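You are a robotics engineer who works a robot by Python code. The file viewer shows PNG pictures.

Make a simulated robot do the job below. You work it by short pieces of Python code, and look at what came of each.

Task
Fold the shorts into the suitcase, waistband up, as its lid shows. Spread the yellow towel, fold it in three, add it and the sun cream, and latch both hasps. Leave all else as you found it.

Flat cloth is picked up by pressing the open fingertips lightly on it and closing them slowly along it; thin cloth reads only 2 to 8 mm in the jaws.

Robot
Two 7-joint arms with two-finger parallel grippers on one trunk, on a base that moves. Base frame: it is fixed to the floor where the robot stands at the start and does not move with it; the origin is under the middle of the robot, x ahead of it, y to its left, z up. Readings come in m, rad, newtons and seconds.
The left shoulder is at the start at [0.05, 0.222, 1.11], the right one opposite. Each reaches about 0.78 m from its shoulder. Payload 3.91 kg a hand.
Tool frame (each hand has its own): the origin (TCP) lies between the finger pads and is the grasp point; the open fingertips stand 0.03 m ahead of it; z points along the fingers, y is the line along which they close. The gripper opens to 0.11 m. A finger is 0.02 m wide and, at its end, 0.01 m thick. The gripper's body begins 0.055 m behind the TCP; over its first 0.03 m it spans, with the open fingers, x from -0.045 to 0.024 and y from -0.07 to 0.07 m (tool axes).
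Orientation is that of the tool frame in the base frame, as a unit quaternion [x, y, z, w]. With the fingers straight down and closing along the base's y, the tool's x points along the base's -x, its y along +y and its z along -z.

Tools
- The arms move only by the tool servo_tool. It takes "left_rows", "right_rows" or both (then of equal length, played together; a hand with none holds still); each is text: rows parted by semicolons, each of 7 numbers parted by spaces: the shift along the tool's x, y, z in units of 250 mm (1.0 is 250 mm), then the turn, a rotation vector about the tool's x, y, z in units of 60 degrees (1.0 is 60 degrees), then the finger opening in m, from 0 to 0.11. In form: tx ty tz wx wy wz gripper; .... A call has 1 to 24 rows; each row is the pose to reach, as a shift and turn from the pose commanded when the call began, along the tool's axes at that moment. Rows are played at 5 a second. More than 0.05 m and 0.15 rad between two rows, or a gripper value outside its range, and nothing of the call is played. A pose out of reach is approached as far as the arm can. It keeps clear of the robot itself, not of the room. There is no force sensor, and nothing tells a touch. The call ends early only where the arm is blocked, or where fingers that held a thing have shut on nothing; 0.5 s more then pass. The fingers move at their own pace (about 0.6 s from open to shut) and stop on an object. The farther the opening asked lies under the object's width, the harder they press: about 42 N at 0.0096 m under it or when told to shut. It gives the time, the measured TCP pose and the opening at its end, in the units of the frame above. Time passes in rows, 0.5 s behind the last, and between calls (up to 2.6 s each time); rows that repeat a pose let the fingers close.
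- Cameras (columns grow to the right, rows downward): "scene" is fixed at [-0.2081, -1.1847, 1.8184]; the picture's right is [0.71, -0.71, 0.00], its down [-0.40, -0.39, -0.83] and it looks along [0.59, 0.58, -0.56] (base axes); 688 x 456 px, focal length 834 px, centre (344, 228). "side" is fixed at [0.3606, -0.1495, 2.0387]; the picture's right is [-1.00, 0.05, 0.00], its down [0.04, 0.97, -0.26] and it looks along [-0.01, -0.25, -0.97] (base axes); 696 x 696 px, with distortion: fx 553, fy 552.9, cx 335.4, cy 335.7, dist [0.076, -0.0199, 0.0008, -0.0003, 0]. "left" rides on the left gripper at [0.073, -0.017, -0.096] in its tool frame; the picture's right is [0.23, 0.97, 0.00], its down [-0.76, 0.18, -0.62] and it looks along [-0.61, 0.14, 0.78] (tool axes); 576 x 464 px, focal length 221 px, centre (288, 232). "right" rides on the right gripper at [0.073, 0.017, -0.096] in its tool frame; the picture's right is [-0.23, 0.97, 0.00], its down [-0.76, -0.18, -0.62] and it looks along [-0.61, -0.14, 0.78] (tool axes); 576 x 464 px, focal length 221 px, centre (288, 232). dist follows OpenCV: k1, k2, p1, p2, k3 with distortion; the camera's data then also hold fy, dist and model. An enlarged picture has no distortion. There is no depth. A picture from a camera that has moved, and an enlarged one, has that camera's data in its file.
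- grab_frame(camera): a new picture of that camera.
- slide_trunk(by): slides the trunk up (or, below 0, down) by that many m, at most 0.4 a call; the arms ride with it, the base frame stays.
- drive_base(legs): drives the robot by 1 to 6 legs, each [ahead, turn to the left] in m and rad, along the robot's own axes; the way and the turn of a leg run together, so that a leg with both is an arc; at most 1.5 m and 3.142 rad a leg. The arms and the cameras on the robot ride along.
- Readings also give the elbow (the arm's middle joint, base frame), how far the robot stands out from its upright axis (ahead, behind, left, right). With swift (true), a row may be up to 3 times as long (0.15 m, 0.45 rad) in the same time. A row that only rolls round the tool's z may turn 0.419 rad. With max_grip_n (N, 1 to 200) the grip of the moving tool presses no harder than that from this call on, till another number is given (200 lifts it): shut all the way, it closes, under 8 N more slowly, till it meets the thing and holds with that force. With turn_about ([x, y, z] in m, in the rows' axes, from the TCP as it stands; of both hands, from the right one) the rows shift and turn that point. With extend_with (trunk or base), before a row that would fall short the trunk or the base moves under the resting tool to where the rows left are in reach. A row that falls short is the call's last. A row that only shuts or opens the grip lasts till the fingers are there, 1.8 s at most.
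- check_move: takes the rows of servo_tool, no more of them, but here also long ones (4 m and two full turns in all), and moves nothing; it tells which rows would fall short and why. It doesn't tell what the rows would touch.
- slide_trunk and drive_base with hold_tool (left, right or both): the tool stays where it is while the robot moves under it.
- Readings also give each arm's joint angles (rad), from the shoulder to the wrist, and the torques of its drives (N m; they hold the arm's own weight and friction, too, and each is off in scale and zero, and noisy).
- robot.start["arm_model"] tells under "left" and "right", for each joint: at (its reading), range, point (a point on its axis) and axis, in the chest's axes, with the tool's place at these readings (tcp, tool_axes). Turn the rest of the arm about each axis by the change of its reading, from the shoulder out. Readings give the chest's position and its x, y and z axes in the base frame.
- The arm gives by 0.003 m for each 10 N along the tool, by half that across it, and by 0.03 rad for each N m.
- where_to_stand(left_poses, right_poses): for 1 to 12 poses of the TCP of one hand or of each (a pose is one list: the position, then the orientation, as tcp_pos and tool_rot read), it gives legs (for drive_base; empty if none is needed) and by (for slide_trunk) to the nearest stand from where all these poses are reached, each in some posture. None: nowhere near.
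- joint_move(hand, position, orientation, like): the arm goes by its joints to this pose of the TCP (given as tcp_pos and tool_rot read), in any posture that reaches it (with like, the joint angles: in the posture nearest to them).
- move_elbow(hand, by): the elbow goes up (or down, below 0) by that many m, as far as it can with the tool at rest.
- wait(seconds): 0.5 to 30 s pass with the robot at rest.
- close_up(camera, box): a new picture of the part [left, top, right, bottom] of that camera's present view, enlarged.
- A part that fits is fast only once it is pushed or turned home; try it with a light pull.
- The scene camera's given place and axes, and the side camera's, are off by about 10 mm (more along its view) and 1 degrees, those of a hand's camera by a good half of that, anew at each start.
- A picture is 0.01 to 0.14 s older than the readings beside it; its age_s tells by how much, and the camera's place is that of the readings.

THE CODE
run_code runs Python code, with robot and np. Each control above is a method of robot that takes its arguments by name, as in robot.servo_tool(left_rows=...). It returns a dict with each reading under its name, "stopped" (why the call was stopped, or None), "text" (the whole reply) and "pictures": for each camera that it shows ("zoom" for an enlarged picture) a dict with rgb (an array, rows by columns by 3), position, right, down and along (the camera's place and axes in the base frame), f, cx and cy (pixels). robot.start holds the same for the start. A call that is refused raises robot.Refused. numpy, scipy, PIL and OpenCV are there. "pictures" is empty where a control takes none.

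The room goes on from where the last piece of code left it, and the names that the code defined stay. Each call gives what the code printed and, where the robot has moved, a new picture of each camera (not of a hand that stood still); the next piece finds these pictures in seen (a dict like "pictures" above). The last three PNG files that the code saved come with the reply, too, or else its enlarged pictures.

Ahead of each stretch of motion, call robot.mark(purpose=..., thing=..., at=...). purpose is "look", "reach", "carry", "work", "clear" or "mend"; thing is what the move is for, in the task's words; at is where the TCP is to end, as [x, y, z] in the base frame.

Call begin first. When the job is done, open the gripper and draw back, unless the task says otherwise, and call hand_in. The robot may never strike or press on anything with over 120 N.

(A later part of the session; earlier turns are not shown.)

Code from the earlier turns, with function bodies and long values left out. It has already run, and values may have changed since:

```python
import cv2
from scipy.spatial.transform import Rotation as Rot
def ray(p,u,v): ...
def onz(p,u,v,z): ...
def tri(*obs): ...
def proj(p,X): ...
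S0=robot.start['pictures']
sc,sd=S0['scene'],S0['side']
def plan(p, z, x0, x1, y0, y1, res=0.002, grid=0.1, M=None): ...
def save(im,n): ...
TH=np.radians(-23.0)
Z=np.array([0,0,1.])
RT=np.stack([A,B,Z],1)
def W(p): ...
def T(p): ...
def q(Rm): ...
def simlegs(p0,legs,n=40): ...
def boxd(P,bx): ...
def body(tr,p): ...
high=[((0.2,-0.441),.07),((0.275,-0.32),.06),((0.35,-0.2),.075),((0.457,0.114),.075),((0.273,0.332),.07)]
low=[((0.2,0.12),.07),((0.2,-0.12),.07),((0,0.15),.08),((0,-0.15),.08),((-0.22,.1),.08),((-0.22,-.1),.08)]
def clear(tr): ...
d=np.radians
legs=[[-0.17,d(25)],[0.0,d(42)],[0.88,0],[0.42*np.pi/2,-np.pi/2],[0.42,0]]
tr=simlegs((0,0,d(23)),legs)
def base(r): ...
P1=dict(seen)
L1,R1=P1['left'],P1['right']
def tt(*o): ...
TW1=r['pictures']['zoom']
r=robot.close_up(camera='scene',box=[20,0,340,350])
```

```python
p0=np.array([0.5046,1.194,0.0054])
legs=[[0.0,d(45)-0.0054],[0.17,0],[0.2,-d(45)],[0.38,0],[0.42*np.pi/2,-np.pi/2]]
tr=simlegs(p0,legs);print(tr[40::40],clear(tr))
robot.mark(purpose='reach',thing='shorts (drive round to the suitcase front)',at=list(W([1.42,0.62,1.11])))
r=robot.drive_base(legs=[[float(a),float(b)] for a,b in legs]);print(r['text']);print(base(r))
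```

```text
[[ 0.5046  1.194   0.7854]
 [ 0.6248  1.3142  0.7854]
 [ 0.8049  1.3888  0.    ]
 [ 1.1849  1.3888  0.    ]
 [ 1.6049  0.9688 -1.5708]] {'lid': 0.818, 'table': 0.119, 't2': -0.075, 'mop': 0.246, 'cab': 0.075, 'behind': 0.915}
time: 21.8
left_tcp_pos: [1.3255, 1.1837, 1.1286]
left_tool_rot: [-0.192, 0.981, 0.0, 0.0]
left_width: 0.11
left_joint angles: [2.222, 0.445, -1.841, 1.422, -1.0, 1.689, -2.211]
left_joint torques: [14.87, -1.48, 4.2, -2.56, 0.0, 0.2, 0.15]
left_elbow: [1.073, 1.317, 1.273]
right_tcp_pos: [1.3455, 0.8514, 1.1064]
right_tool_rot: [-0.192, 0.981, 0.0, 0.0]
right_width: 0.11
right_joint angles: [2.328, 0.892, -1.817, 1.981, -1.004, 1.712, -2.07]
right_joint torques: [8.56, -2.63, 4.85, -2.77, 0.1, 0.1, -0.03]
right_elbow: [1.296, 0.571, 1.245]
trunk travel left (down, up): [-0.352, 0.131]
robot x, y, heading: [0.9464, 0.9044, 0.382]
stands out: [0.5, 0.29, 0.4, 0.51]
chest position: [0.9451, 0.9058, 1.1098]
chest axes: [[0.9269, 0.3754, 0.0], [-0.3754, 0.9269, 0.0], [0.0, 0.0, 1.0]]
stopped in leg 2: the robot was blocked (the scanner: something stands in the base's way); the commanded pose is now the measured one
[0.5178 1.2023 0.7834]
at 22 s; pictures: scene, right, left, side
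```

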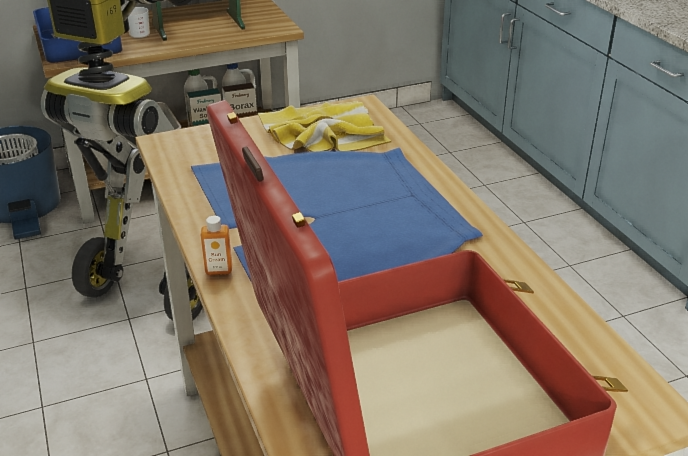

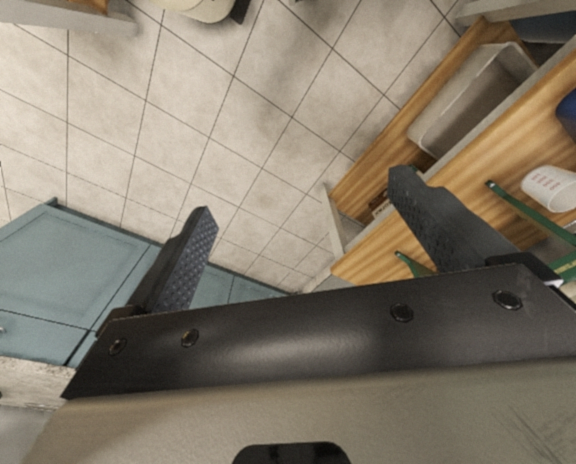

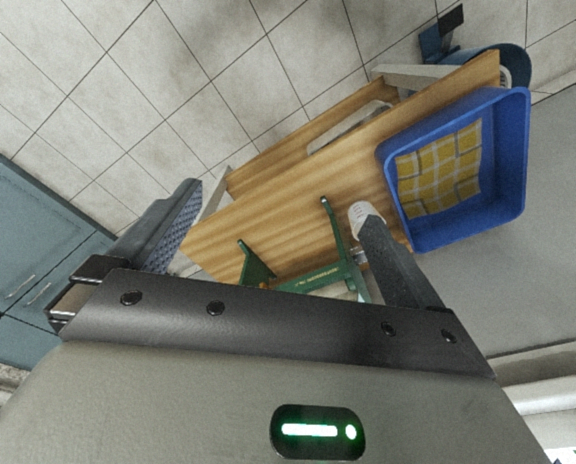

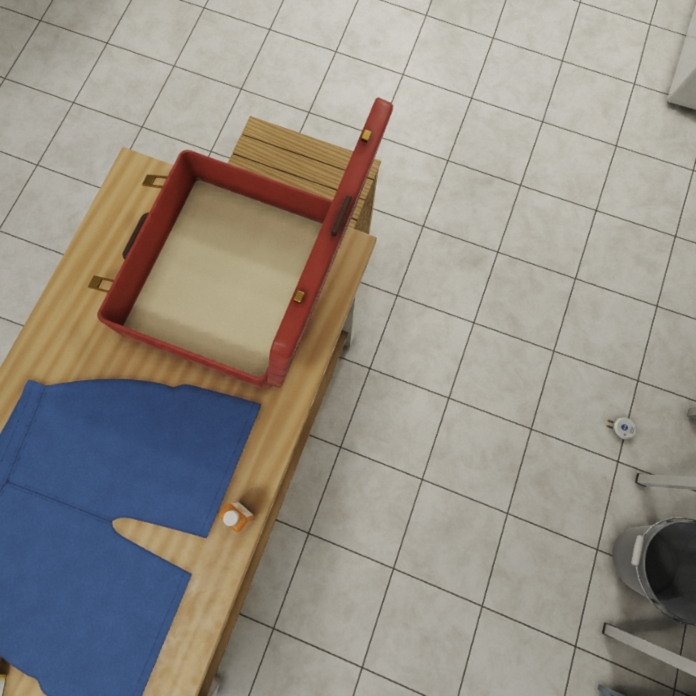

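```python
P2=dict(seen); L2,R2=P2['left'],P2['right']
print('t2 top far corner',tt((L2,181,253),(R2,332,270),(sc,304,31)),tt((L2,181,253),(L1,391,247)))
print('t2 top near corner',tt((L2,499,49),(sc,42,77)))
print('pedal',tt((L1,237,12),(R2,241,24),(R1,305,78)),tt((L1,234,41),(R2,241,24),(R1,305,78)),tt((L1,234,41),(R2,241,24)))
for p,u,v in[(R2,241,24),(L1,234,41),(L1,237,12),(R1,305,78),(R1,304,48)]: print(T(onz(p,u,v,0.03)))
for u,v in[(181,253),(499,49)]: print(T(onz(L2,u,v,0.66)))
print(T(onz(R2,332,270,.66)),T(onz(R2,575,56,.66)))
print('feet',T(onz(L2,370,68,0)),T(onz(L2,228,165,0)),T(onz(R2,323,183,0)),T(onz(R2,450,15,0)))
```

```text
t2 top far corner (array([1.317 , 1.7909, 0.6343]), [0.0325, 0.0311, 0.0091]) (array([1.3735, 1.8249, 0.5976]), [0.0161, 0.0161])
t2 top near corner (array([0.3204, 1.7749, 0.608 ]), [0.0053, 0.0053])
pedal (array([0.8458, 1.0779, 0.1387]), [0.0336, 0.0126, 0.0271]) (array([0.8759, 1.0651, 0.029 ]), [0.0186, 0.0179, 0.0011]) (array([ 0.8845,  0.8842, -0.9631]), [0.016, 0.016])
[0.858  1.0654 0.03  ]
[0.8944 1.0643 0.03  ]
[0.8064 1.0686 0.03  ]
[0.8752 1.0659 0.03  ]
[0.7752 1.0797 0.03  ]
[1.3269 1.8086 0.66  ]
[0.3594 1.7532 0.66  ]
[1.2748 1.7288 0.66  ] [0.5513 1.7372 0.66  ]
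feet [0.4301 1.7717 0.    ] [1.2661 1.778  0.    ] [1.2321 1.7582 0.    ] [0.4024 1.7409 0.    ]
at 22 s; pictures: none, as the robot has not moved
```

```python
p0=np.array([0.5178,1.2023,0.7834])
legs=[[0.0,d(80)-0.7834],[0.17,0],[0.07,-d(80)],[0.58,0],[0.44*np.pi/2,-np.pi/2]]
tr=simlegs(p0,legs);print(tr[40::40],clear(tr))
robot.mark(purpose='mend',thing='way round the pedal bin to the shorts',at=list(W([1.42,0.62,1.11])))
r=robot.drive_base(legs=[[float(a),float(b)] for a,b in legs]);print(r['text']);print(base(r))
```

```text
[[ 0.5178  1.2023  1.3963]
 [ 0.5473  1.3697  1.3963]
 [ 0.5967  1.4111  0.    ]
 [ 1.1767  1.4111  0.    ]
 [ 1.6167  0.9711 -1.5708]] {'lid': 0.989, 'table': 0.101, 't2': -0.075, 'mop': 0.105, 'cab': 0.065, 'behind': 0.931}
time: 35.4
left_tcp_pos: [1.7974, -0.1739, 1.1285]
left_tool_rot: [0.836, 0.549, 0.0, -0.001]
left_width: 0.11
left_joint angles: [2.22, 0.447, -1.838, 1.422, -1.004, 1.691, -2.21]
left_joint torques: [14.48, -1.83, 4.32, -2.9, -0.03, 0.19, 0.11]
left_elbow: [2.071, -0.092, 1.273]
right_tcp_pos: [1.55, 0.0489, 1.1059]
right_tool_rot: [0.836, 0.549, 0.0, 0.0]
right_width: 0.11
right_joint angles: [2.325, 0.892, -1.813, 1.983, -1.005, 1.712, -2.068]
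right_joint torques: [8.6, -2.99, 5.03, -2.56, 0.08, 0.1, -0.05]
right_elbow: [1.388, 0.283, 1.244]
trunk travel left (down, up): [-0.352, 0.131]
robot x, y, heading: [1.8741, 0.2924, -1.98]
stands out: [0.5, 0.29, 0.4, 0.51]
chest position: [1.8732, 0.2911, 1.1098]
chest axes: [[-0.397, -0.9178, -0.0001], [0.9178, -0.397, 0.0001], [-0.0001, -0.0001, 1.0]]
cut short: leg 5
[ 1.6109  1.0014 -1.5786]
at 35 s; pictures: scene, right, left, side
```

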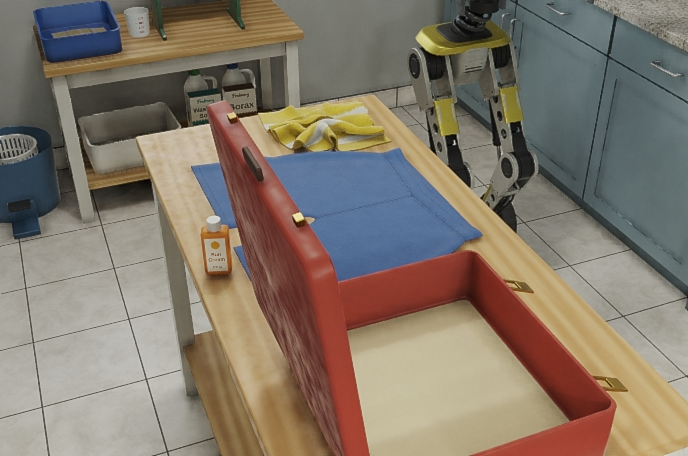

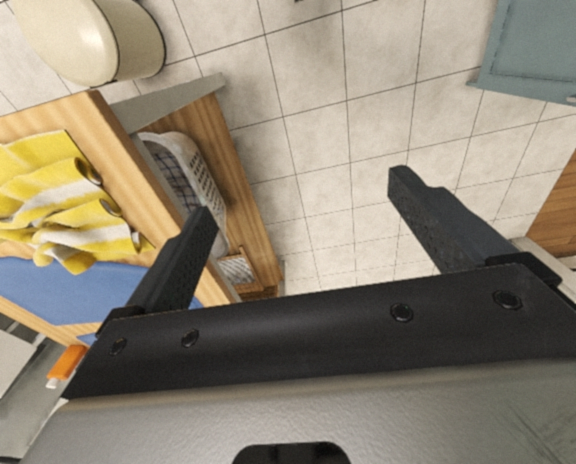

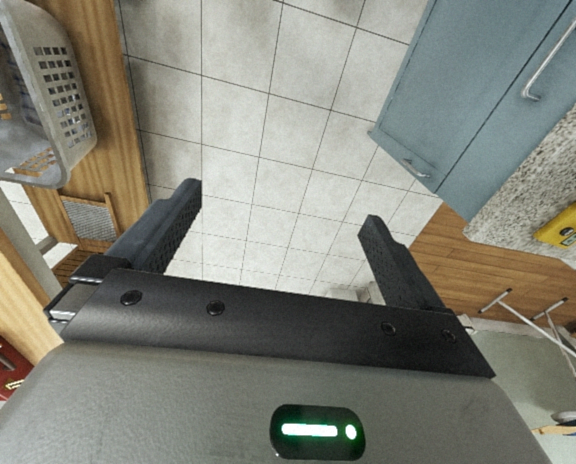

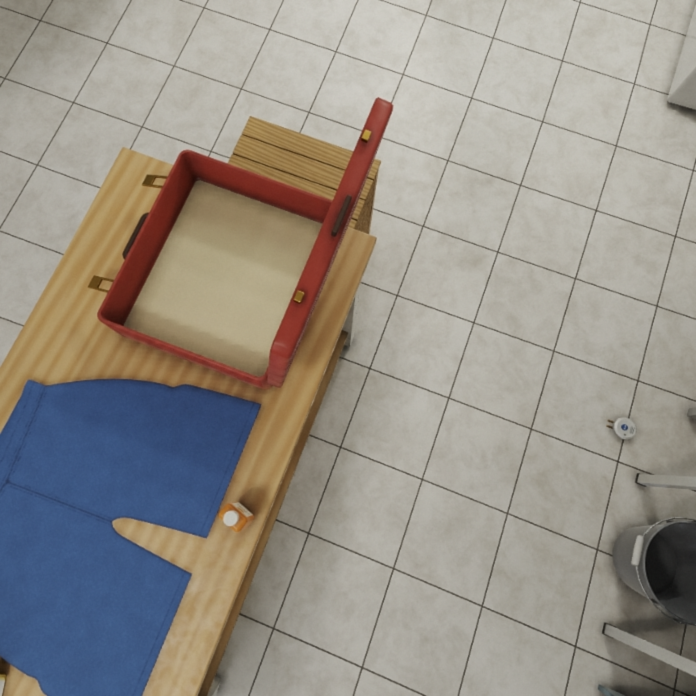

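```python
P3=dict(seen)
r=robot.close_up(camera='right',box=[0,110,190,300]); TW3=r['pictures']['zoom']
r=robot.close_up(camera='left',box=[0,330,100,430])
r=robot.close_up(camera='right',box=[0,290,160,450])
print(proj(P3['left'],W([[0.55,-0.34,1.14]])),proj(P3['right'],W([[0.55,-0.34,1.14]])))
```

```text
[[-319.64    447.4706]] [[124.6969 483.1691]]
at 35 s; pictures: 028_zoom.png, 029_zoom.png, 030_zoom.png
```

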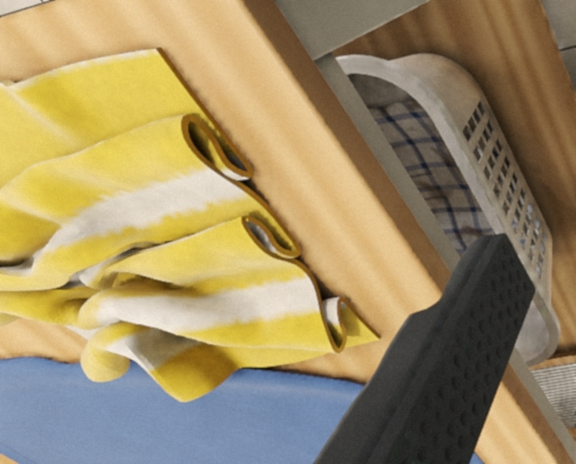

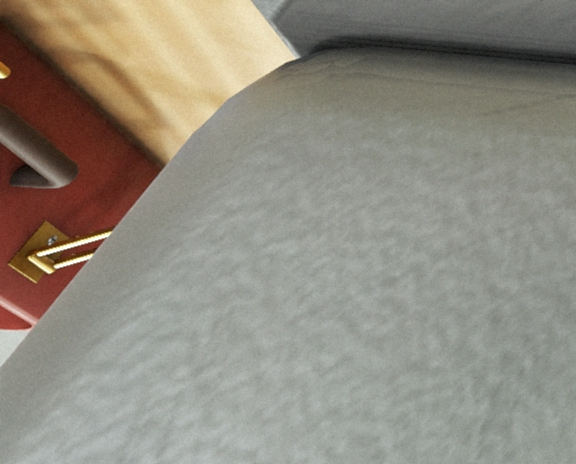

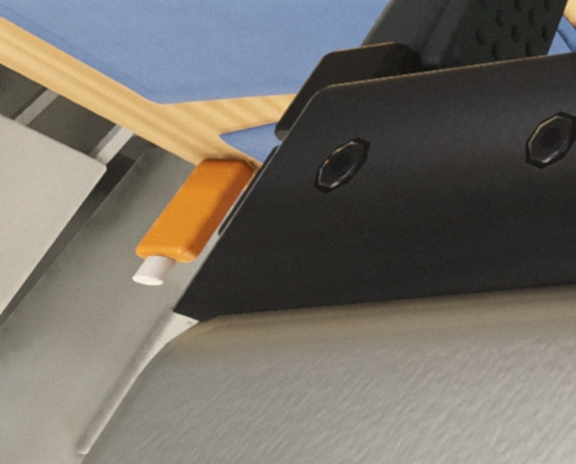

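```python
from scipy.spatial.transform import Slerp
from scipy.interpolate import PchipInterpolator, CubicSpline
state={'r':None}
def upd(r): state['r']=r; return r
def pose(h,r=None):
    r=r or state['r']; return T(r[h+'_tcp_pos']),RT.T@Rot.from_quat(r[h+'_tool_rot']).as_matrix()
def rowstr(h,seq):
    p0,R0=pose(h);out=[]
    for p,Rm,g in seq:
        t=R0.T@(np.asarray(p)-p0)/0.25;w=Rot.from_matrix(R0.T@Rm).as_rotvec()/np.radians(60)
        out.append(' '.join('%.5f'%x for x in list(t)+list(w))+' %.4f'%g)
    return '; '.join(out)
def brief(r):
    print('t',r['time'],'stopped:',r['stopped'],'| base',base(r),'chest z',r['chest position'][2])
    for h in('left','right'):
        p,Rm=pose(h,r);print(' ',h,p,'z',Rm[:,2],'x',Rm[:,0],'w',r[h+'_width'],'q',r[h+'_joint angles'],'elbow',T(r[h+'_elbow']))
    known=('time','left_','right_','trunk travel','robot x','stands out','chest')
    for l in r['text'].split('\n'):
        if not l.startswith(known): print('  !',l)
def play(left=None,right=None,check=False,**kw):
    a={}
    if left is not None: a['left_rows']=rowstr('left',left)
    if right is not None: a['right_rows']=rowstr('right',right)
    if check:
        r=robot.check_move(**a);print(r['text']);return r
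    r=upd(robot.servo_tool(**a,**kw));brief(r);return r
def lerp(P0,P1,n,ease=True):
    # P=(pos,R,grip)
    sl=Slerp([0,1],Rot.from_matrix([P0[1],P1[1]]));out=[]
    for i in range(1,n+1):
        s=i/n
        if ease: s=0.5*s+0.5*(3*s*s-2*s**3)
        out.append((np.asarray(P0[0])*(1-s)+np.asarray(P1[0])*s,sl(s).as_matrix(),P0[2]*(1-s)+P1[2]*s))
    return out
def cur(h,g=None):
    p,Rm=pose(h);return (p,Rm,state['r'][h+'_width'] if g is None else g)
upd(robot.check_move(right_rows='0 0 0 0 0 0 0.11'))
print(state['r'].keys())
```

```text
dict_keys(['stopped', 'text', 'every row is in reach', 'pictures'])
at 35 s; pictures: scene, side
```

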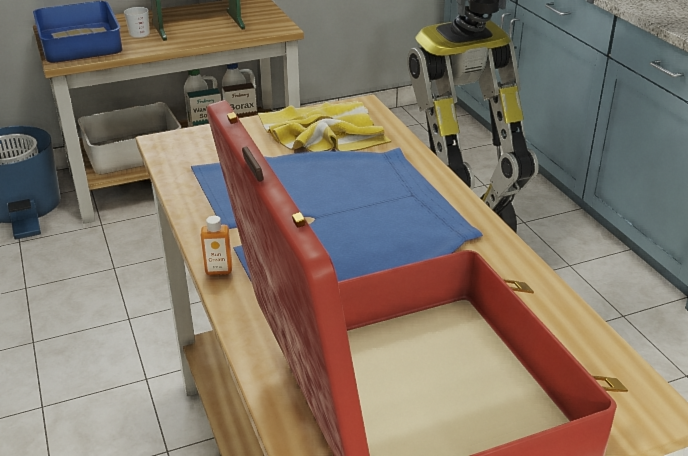

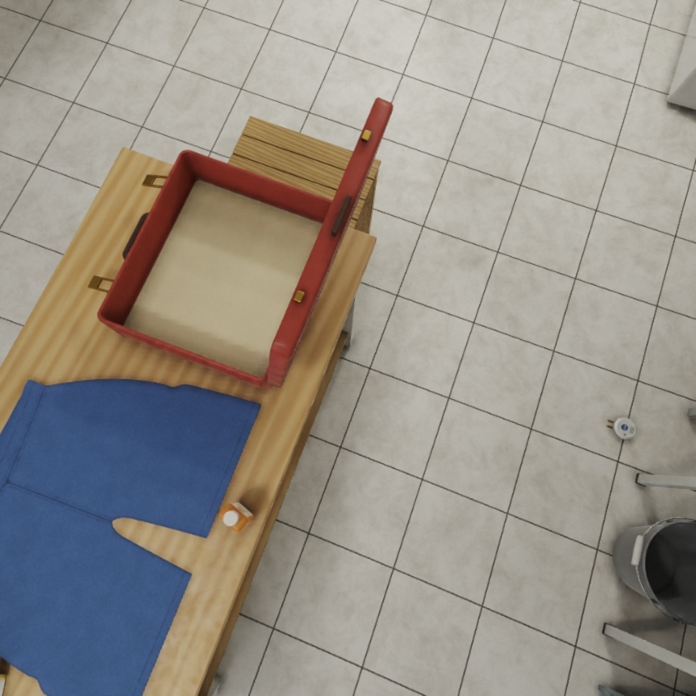

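```python
state['r']={'left_tcp_pos':[1.7974,-0.1739,1.1285],'left_tool_rot':[0.836,0.549,0.0,-0.001],'left_width':0.11,'right_tcp_pos':[1.55,0.0489,1.1059],'right_tool_rot':[0.836,0.549,0,0],'right_width':0.11}
CAM={}
for h in('left','right'):
    p,Rm=pose(h,robot.start);c=S0[h]
    CAM[h]=dict(pos=Rm.T@(T(c['position'])-p),right=Rm.T@T(c['right']),down=Rm.T@T(c['down']),along=Rm.T@T(c['along']))
def camat(h,p,Rm):
    c=CAM[h];return dict(position=W(p+Rm@c['pos']),right=W(Rm@c['right']),down=W(Rm@c['down']),along=W(Rm@c['along']),f=220.9,cx=288,cy=232)
p,Rm=pose('right');lidc=np.array([0.55,-0.34,1.14])
c=camat('right',p,Rm);o,dr=ray(c,285,235);want=lidc-T(o);want/=np.linalg.norm(want);dr=T(dr)
ax=np.cross(dr,want);ang=np.arcsin(np.linalg.norm(ax));ax/=np.linalg.norm(ax);print(np.degrees(ang),ax)
R1_=Rot.from_rotvec(ax*ang).as_matrix()@Rm
wr=p-0.19*Rm[:,2];p1=wr+0.19*R1_[:,2]
print(p1,R1_,proj(camat('right',p1,R1_),W([[0.55,-0.34,1.14],[0.5,-0.14,1.32],[0.5,-0.54,1.32],[0.6,-0.14,0.96]])))
seq=lerp(cur('right'),(p1,R1_,0.11),9)
r=play(right=seq,check=True)
if 'every row is in reach' in r['text']:
    robot.mark(purpose='look',thing="picture in the suitcase's lid",at=list(W(p1)))
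    r=play(right=seq)
    uv=proj(r['pictures']['right'],W(lidc))[0];print(uv)
    z=robot.close_up(camera='right',box=[int(uv[0]-55),int(uv[1]-48),int(uv[0]+55),int(uv[1]+48)])
```

```text
52.453158251385744 [-0.7179  0.6097 -0.3361]
[1.2979 0.5577 1.1717] [[ 0.1014  0.81   -0.5776]
 [ 0.7514 -0.4429 -0.4891]
 [-0.652  -0.3844 -0.6535]] [[283.3467 237.5846]
 [244.6553 263.1884]
 [290.0751 267.9356]
 [274.4916 197.6396]]
every row is in reach
t 37.7 stopped: None | base [ 1.6109  1.0012 -1.5786] chest z 1.11
  left [1.7223 0.5421 1.1284] z [ 0.  0. -1.] x [0.0072 1.     0.    ] w 0.11 q [2.22, 0.447, -1.838, 1.424, -1.004, 1.691, -2.21] elbow [1.9427 0.7236 1.273 ]
  right [1.2981 0.5579 1.1719] z [-0.5792 -0.4927 -0.6494] x [ 0.0966  0.7495 -0.6549] w 0.11 q [2.475, 0.859, -1.997, 1.986, -1.794, 1.838, -1.943] elbow [1.1738 0.8177 1.268 ]
  ! right joints allow a turn about the tool's z of: [4.887, -1.047]
Traceback (most recent call last):
  File "code14", line 20, in <module>
    uv=proj(r['pictures']['right'],W(lidc))[0];print(uv)
            ~~~~~~~~~~~~~^^^^^^^^^
KeyError: 'right'
at 38 s; pictures: scene, right, side
```

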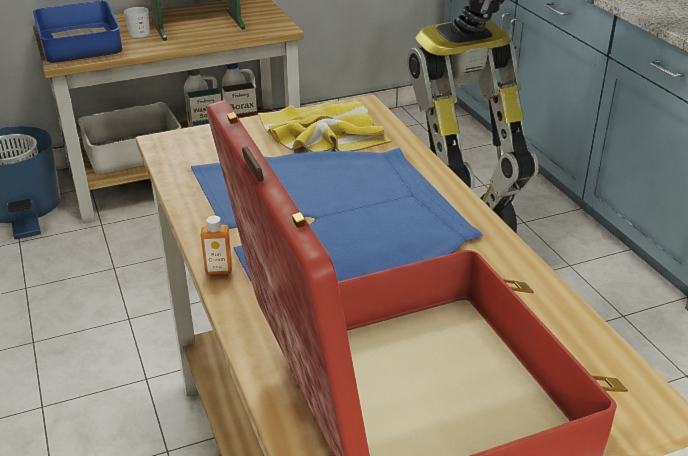

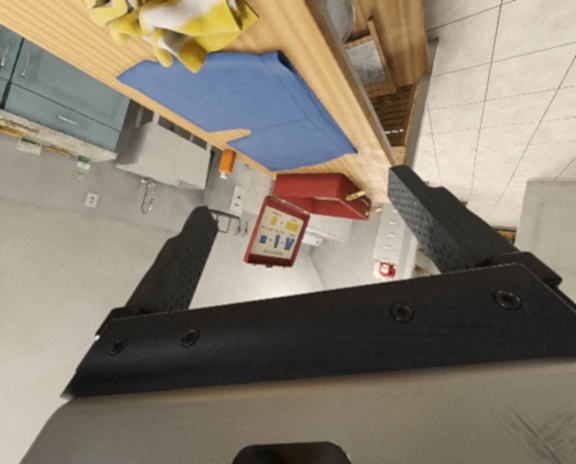

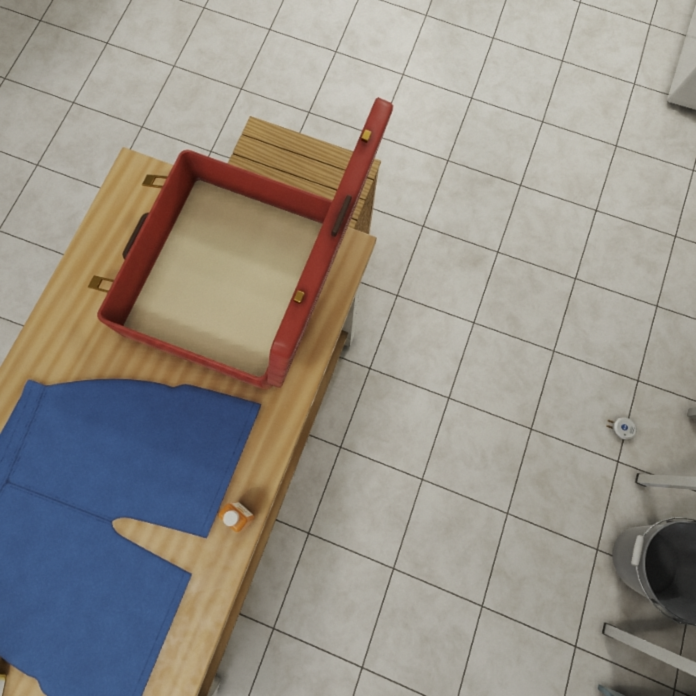

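```python
P4=dict(seen)
z=robot.close_up(camera='right',box=[235,193,327,267])['pictures']['zoom'];LID=z
# rectify onto the lid plane
def rect(p,o,ex,ey,w,h,res):
    U,V=np.meshgrid(np.arange(0,w,res),np.arange(0,h,res))
    P=o+U.reshape(-1,1)*ex+V.reshape(-1,1)*ey
    uv=proj(p,W(P)).astype(np.float32)
    return cv2.remap(p['rgb'],uv[:,0].reshape(U.shape),uv[:,1].reshape(U.shape),cv2.INTER_CUBIC)
ey=np.array([0.2,0,-0.98])
save(rect(z,np.array([0.49,-0.60,1.38]),np.array([0,1.,0]),ey,0.52,0.46,0.0005),'a.png')
save(z['rgb'][::-1,::-1].copy(),'b.png')
```

```text
at 38 s; pictures: a.png, b.png
```

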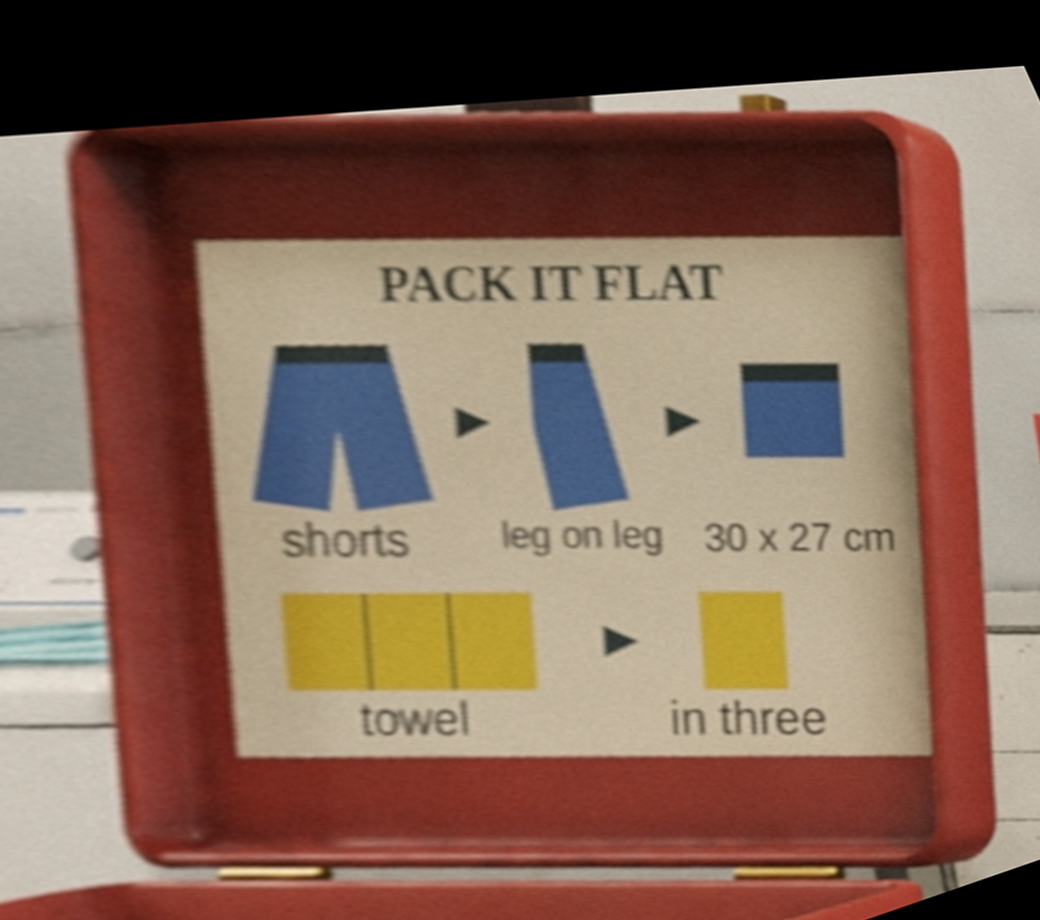

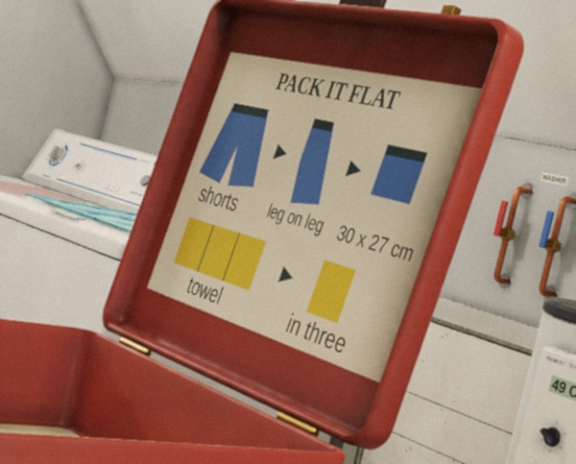

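```python
AM=robot.start['arm_model']
def rotm(ax,t):
    K=np.array([[0,-ax[2],ax[1]],[ax[2],0,-ax[0]],[-ax[1],ax[0],0]]);return np.eye(3)+np.sin(t)*K+(1-np.cos(t))*K@K
MD={h:dict(at=np.array(m['at']),pt=np.array(m['point']),ax=np.array(m['axis'])/np.linalg.norm(m['axis'],axis=1)[:,None],rng=np.array(m['range']),tcp=np.array(m['tcp']),R=np.array(m['tool_axes']).T) for h,m in AM.items()}
def fk(h,qq):
    m=MD[h];Rm=np.eye(3);t=np.zeros(3);P=[];Ax=[]
    for i in range(7):
        P.append(Rm@m['pt'][i]+t);Ax.append(Rm@m['ax'][i])
        Ri=rotm(m['ax'][i],qq[i]-m['at'][i]);t=t+Rm@(m['pt'][i]-Ri@m['pt'][i]);Rm=Rm@Ri
    return Rm@m['tcp']+t,Rm@m['R'],np.array(P),np.array(Ax)
for h in MD:
    P=MD[h]['pt'];print(h,np.linalg.norm(P[3]-P[1]),np.linalg.norm(P[5]-P[3]))
    for q4 in(0.035,0.2,0.4,0.6):
        qq=MD[h]['at'].copy();qq[3]=q4;P=fk(h,qq)[2];print(q4,np.linalg.norm(P[5]-P[1]))
    print(fk(h,np.array([0,0,0,0.035,0,0,0]))[:3])
r=robot.close_up(camera='right',box=[100,20,380,200])
r=robot.close_up(camera='right',box=[240,30,340,110])
r=robot.close_up(camera='right',box=[290,160,390,240])
```

```text
left 0.2982743871002001 0.2886964842182876
0.035 0.5862194988809037
0.2 0.5866725143207843
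0.4 0.58187447945584
0.6 0.5712641544074937
(array([ 0.0667,  0.2224, -0.776 ]), array([[-0.9994, -0.    ,  0.035 ],
       [-0.    ,  1.    ,  0.    ],
       [-0.035 ,  0.    , -0.9994]]), array([[ 0.05  ,  0.1578,  0.    ],
       [ 0.05  ,  0.2222,  0.    ],
       [ 0.05  ,  0.2223, -0.0893],
       [ 0.07  ,  0.2223, -0.2976],
       [ 0.0532,  0.2223, -0.3905],
       [ 0.0601,  0.2223, -0.5861],
       [ 0.062 ,  0.2224, -0.6411]]))
right 0.2983076599754019 0.28875674883888
0.035 0.5863125687931903
0.2 0.5867662182525847
0.4 0.5819680889769447
0.6 0.5713567248997312
(array([ 0.0668, -0.2221, -0.7761]), array([[-0.9994, -0.    ,  0.0351],
       [-0.    ,  1.    ,  0.0001],
       [-0.0351,  0.0001, -0.9994]]), array([[ 0.05  , -0.1578,  0.    ],
       [ 0.05  , -0.2222,  0.    ],
       [ 0.05  , -0.2222, -0.0893],
       [ 0.0699, -0.2222, -0.2976],
       [ 0.0532, -0.2222, -0.3905],
       [ 0.0601, -0.2222, -0.5862],
       [ 0.0621, -0.2222, -0.6412]]))
at 38 s; pictures: 037_zoom.png, 038_zoom.png, 039_zoom.png
```

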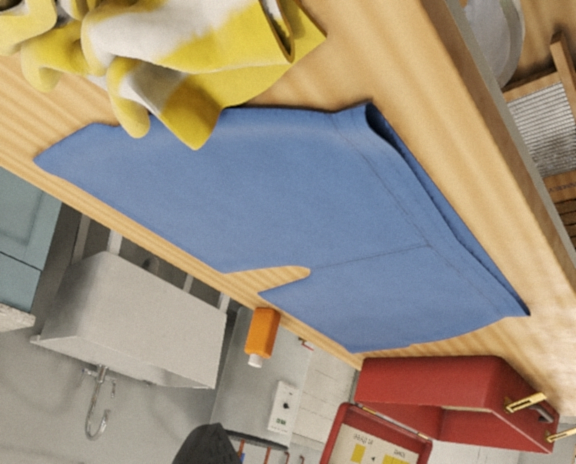

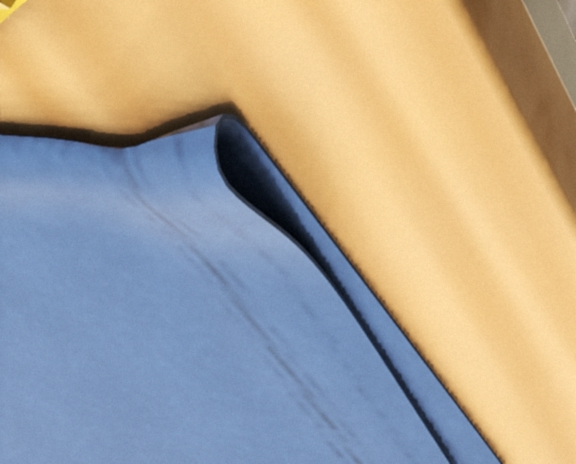

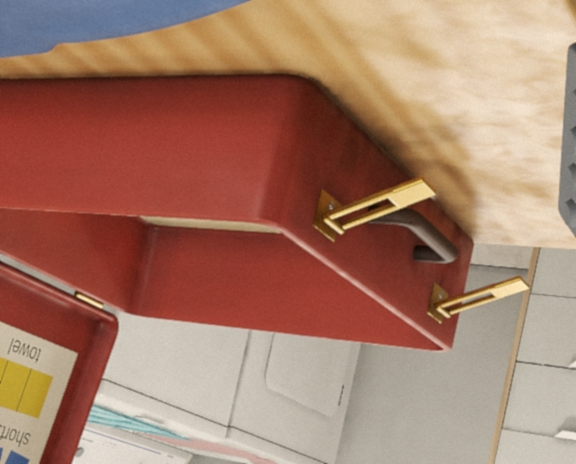

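```python
def toolR(tilt=0,yaw=0,lean=0,roll=0):
    # fingers down, camera on the far side (-a), closing along b; tilt: fingers point to -a; lean: fingers point to +b; yaw about up; roll about the fingers
    R0=np.array([[-1,0,0],[0,1,0],[0,0,-1.]])
    return rotm(Z,d(yaw))@rotm(np.array([1.,0,0]),d(lean))@rotm(np.array([0,1.,0]),d(tilt))@R0@rotm(Z,d(roll))
print(toolR(30),toolR(0,0,30))
b0=base(state['r'])
for a in (0.84,0.80,0.76,0.72,0.68):
  for hs in (1,2):
    kw=dict(left_poses=[list(W([a,0.0,0.87]))+q(RT@toolR())])
    if hs==2: kw['right_poses']=[list(W([a,0.45,0.87]))+q(RT@toolR())]
    r=robot.where_to_stand(**kw)
    if r['legs'] is not None:
        e=simlegs(b0,r['legs'])[-1];print(a,hs,e[:2],np.degrees(e[2]),r['by'])
    else: print(a,hs,None)
```

```text
[[-0.866  0.    -0.5  ]
 [ 0.     1.     0.   ]
 [ 0.5    0.    -0.866]] [[-1.     0.     0.   ]
 [ 0.     0.866  0.5  ]
 [ 0.     0.5   -0.866]]
0.84 1 None
0.84 2 None
0.8 1 None
0.8 2 None
0.76 1 None
0.76 2 None
0.72 1 None
0.72 2 None
0.68 1 None
0.68 2 None
at 38 s; pictures: scene, side
```

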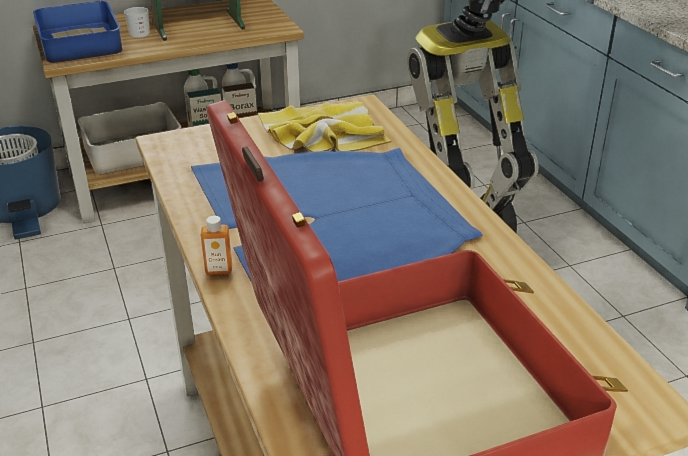

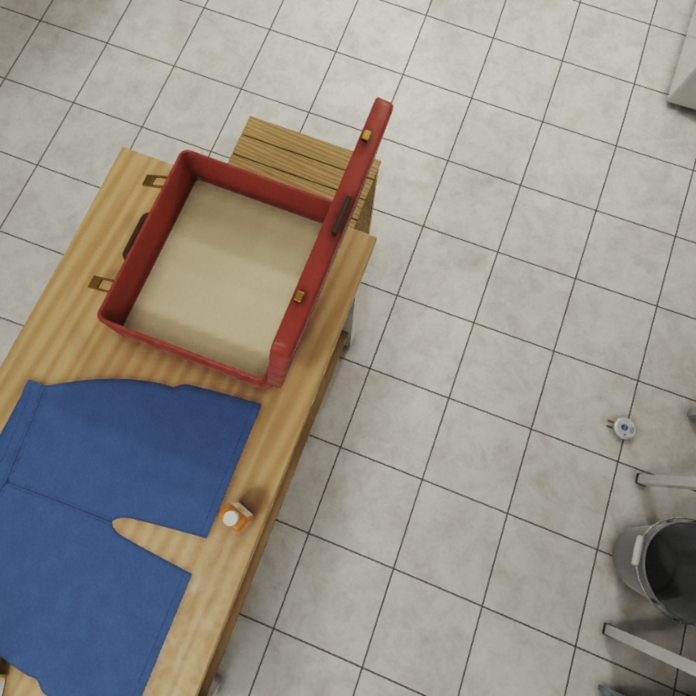

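```python
from scipy.optimize import least_squares
def chestF(st):
    a,b,h,z=st;return np.array([a,b,z]),rotm(Z,h)
def segd(p1,q1,p2,q2):
    s=np.linspace(0,1,9)[:,None];P=p1+s*(q1-p1);v=q2-p2;t=np.clip((P-p2)@v/max(v@v,1e-9),0,1)[:,None];return np.linalg.norm(P-p2-t*v,axis=1).min()
def caps(h,qq):
    p,Rm,P,_=fk(h,qq);x,y,z=Rm.T;sg=-1 if h=='left' else 1
    return [(P[1],P[3],0.052),(P[3],P[5],0.048),(P[5],p-0.1*z,0.047),(p-0.075*z-0.01*x-0.04*y,p-0.075*z-0.01*x+0.04*y,0.036),(p-0.055*z,p+0.02*z,0.02),(p-0.105*z+0.08*x+sg*.017*y,p-0.13*z+0.04*x,0.025)]
BODY=[(np.array([0,-0.1,0.]),np.array([0,0.1,0.]),0.1),(np.array([0,0,-0.1]),np.array([0,0,-0.45]),0.11),(np.array([0.03,0,0.15]),np.array([0.03,0,0.4]),0.12)]
def clr(C1,C2): return min(segd(a[0],a[1],b[0],b[1])-a[2]-b[2] for a in C1 for b in C2)
def ik(h,st,p,Rm,seed=None,others=None):
    o,Rc=chestF(st);pl=Rc.T@(np.asarray(p)-o);Rl=Rc.T@Rm;m=MD[h]
    def f(qq):
        pp,RR,P,_=fk(h,qq);C=caps(h,qq)
        pen=[max(0,0.03-clr(C[1:],BODY))]
        if others is not None: pen.append(max(0,0.06-clr(C,others)))
        return np.r_[(pp-pl)*100,Rot.from_matrix(Rl.T@RR).as_rotvec()*20,np.array(pen)*3,0.01*(qq-m['rng'].mean(1))]
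    best=None
    for s in ([seed] if seed is not None else [np.r_[m['at'][:6],k] for k in(-2,1)]+[np.array([1.2,0.5,-1.0,1.2,0,0.5,0.5])]):
        r=least_squares(f,np.clip(s,m['rng'][:,0]+.04,m['rng'][:,1]-.04),bounds=(m['rng'][:,0]+.03,m['rng'][:,1]-.03),max_nfev=40)
        if best is None or r.cost<best.cost: best=r
    return best.x,np.linalg.norm(best.fun[:3])/100+np.linalg.norm(best.fun[3:6])/100
def both(name,st,L,R_):
    ql,el=ik('left',st,*L);qr,er=ik('right',st,*R_,others=caps('left',ql));ql,el=ik('left',st,*L,seed=ql,others=caps('right',qr))
    print(name,'err %.3f %.3f'%(el,er),'arms %.3f'%clr(caps('left',ql),caps('right',qr)),'body %.3f %.3f'%(clr(caps('left',ql)[1:],BODY),clr(caps('right',qr)[1:],BODY)),'\n    ',ql.round(2),qr.round(2));return ql,qr
import time;t0=time.time()
zc=1.13;bc=0.23
sB=(1.43,bc,d(180),zc);sA=(1.43,bc,d(142),zc)
both('predrag0',sB,([1.01,0.03,0.87],toolR(10)),([1.01,0.43,0.87],toolR(10)))
both('predrag1',sB,([1.12,0.03,0.87],toolR(10)),([1.12,0.43,0.87],toolR(10)))
both('fargrasp',sA,([0.76,0.51,0.865],toolR(45,-30)),([1.12,0.43,0.87],toolR(10)))
both('lifted',sA,([0.76,0.42,1.0],toolR(50,-30)),([1.12,0.37,0.96],toolR(10)))
both('end',sB,([0.76,-0.05,0.89],toolR(45,0)),([1.12,0.05,0.89],toolR(10,0,-30)))
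both('end0',sB,([0.76,-0.05,0.89],toolR(45,0)),([1.12,0.05,0.89],toolR(0,0,0)))
print(time.time()-t0)
```

```text
predrag0 err 0.000 0.000 arms 0.248 body 0.240 0.241 
     [ 1.11  0.9  -1.27  2.02 -2.01  1.54  1.07] [ 1.21  0.91 -1.4   2.02 -1.97  1.48  1.09]
predrag1 err 0.000 0.000 arms 0.248 body 0.155 0.155 
     [ 0.97  1.07 -1.25  2.44 -2.09  1.59  1.31] [ 1.11  1.08 -1.41  2.44 -2.07  1.53  1.34]
fargrasp err 0.000 0.000 arms 0.100 body 0.247 0.183 
     [ 1.27  0.39 -1.45  0.98 -2.46  0.89  1.01] [ 1.46  0.24 -1.71  1.86 -1.87  1.35  1.  ]
lifted err 0.000 0.000 arms 0.111 body 0.272 0.139 
     [ 1.43  0.78 -1.38  1.52 -2.39  1.11  1.01] [ 1.84  0.06 -1.74  1.87 -1.51  1.27  1.14]
end err 0.000 0.000 arms 0.120 body 0.267 0.129 
     [ 1.16  0.7  -1.22  1.24 -2.34  0.87  0.67] [ 1.1  -0.03 -1.46  1.82 -2.29  1.32  1.82]
end0 err 0.000 0.000 arms 0.083 body 0.267 0.151 
     [ 1.16  0.7  -1.22  1.24 -2.34  0.87  0.67] [ 1.71 -0.37 -1.87  1.35 -1.36  1.26  1.67]
14.133827209472656
at 38 s; pictures: none, as the robot has not moved
```

```python
b0=base(state['r'])
legs=[[0.59,0.0],[0.177*1.563,-1.563]]
tr=simlegs(b0,legs);print(tr[40::40],clear(tr))
robot.mark(purpose='reach',thing='shorts',at=list(W([1.0,0.5,1.17])))
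r=upd(robot.drive_base(legs=legs));brief(r)
```

```text
[[ 1.6063  0.4112 -1.5786]
 [ 1.4293  0.2356 -3.1416]] {'lid': 0.358, 'table': 0.009, 't2': 0.387, 'mop': 1.216, 'cab': 0.119, 'behind': 1.739}
t 44.6 stopped: None | base [1.4367 0.2392 3.1624] chest z 1.11
  left [0.9801 0.1174 1.1281] z [ 0.  0. -1.] x [0.9998 0.0192 0.    ] w 0.11 q [2.218, 0.445, -1.838, 1.421, -1.005, 1.693, -2.21] elbow [ 1.1679 -0.0974  1.273 ]
  right [0.9851 0.5413 1.1722] z [-0.5078  0.563  -0.652 ] x [ 0.7534 -0.0768 -0.6531] w 0.11 q [2.473, 0.859, -1.995, 1.984, -1.794, 1.838, -1.946] elbow [1.2419 0.6727 1.268 ]
  ! cut short: leg 2
at 45 s; pictures: scene, right, left, side
```

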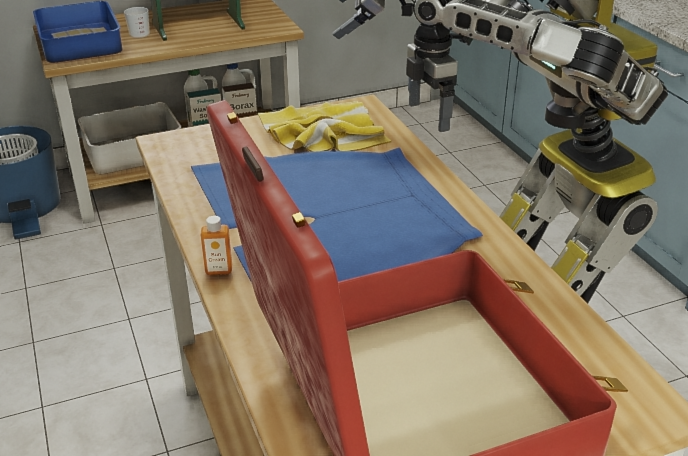

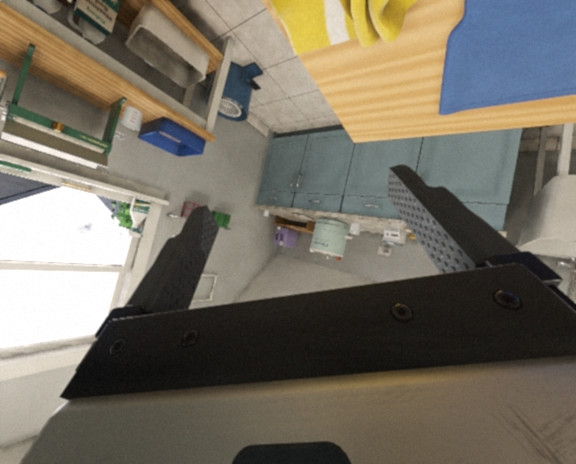

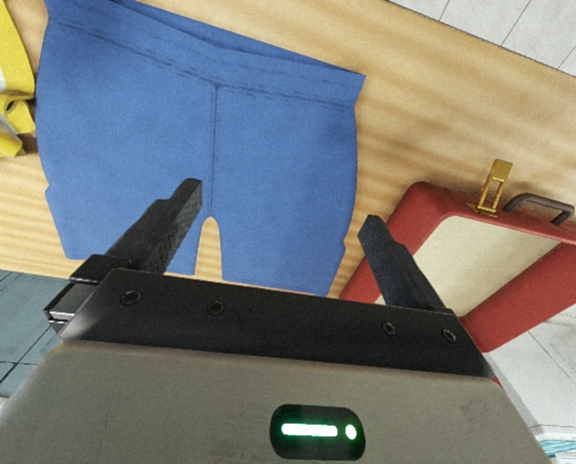

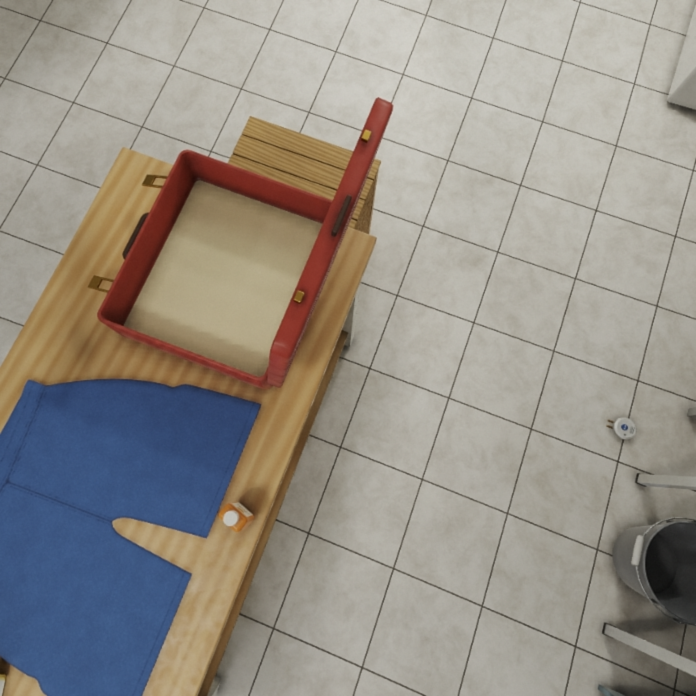

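```python
P5=dict(seen)
V={'sc':P3['scene'],'sd':P3['side'],'L0':S0['left'],'R0':S0['right'],'R1':P1['right'],'R3':P3['right'],'R4':P4['right'],'L5':P5['left'],'R5':P5['right']}
G={'hOL':[0.59,0.55,0.845],'hIL':[0.59,0.262,0.845],'hIR':[0.59,0.195,0.845],'hOR':[0.59,-0.09,0.845],'cr':[0.78,0.23,0.845],'jn':[1.015,0.23,0.85],
'NL':[0.49,0.76,0.842],'FL':[1.145,0.76,0.842],'NR':[0.49,-0.53,0.842],'FR':[1.145,-0.53,0.842]}
def montage(items,hw=16,k=6,cols=8):
    tiles=[]
    for lab,p,uv in items:
        u,v=int(round(uv[0])),int(round(uv[1]))
        im=cv2.getRectSubPix(p['rgb'],(2*hw+1,2*hw+1),(float(u),float(v)))
        im=cv2.resize(im,None,fx=k,fy=k,interpolation=cv2.INTER_CUBIC);n=im.shape[0];c=n//2
        for t in range(-15,16,5):
            for s in range(-15,16,5): cv2.circle(im,(c+t*k,c+s*k),2 if (t==0 and s==0) else 1,(255,0,0) if t==0 and s==0 else (0,255,0),-1)
        cv2.putText(im,'%s %d,%d'%(lab,u,v),(2,12),0,0.45,(0,0,0),3);cv2.putText(im,'%s %d,%d'%(lab,u,v),(2,12),0,0.45,(255,255,255),1);tiles.append(im)
    while len(tiles)%cols: tiles.append(np.zeros_like(tiles[0]))
    return np.vstack([np.hstack(tiles[i:i+cols]) for i in range(0,len(tiles),cols)])
items=[]
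for n,X in G.items():
    for vn,p in V.items():
        if (W(X)-p['position'])@p['along']<0.05: continue
        uv=proj(p,W(X))[0];H,Wd=p['rgb'].shape[:2]
        if 2<uv[0]<Wd-2 and 2<uv[1]<H-2 and p['rgb'][int(uv[1])-2:int(uv[1])+3,int(uv[0])-2:int(uv[0])+3].mean()>70: items.append((n+' '+vn,p,uv))
print(len(items))
save(montage(items[:24],cols=6),'a.png');save(montage(items[24:],cols=6),'b.png')
```

```text
43
at 45 s; pictures: a.png, b.png
```

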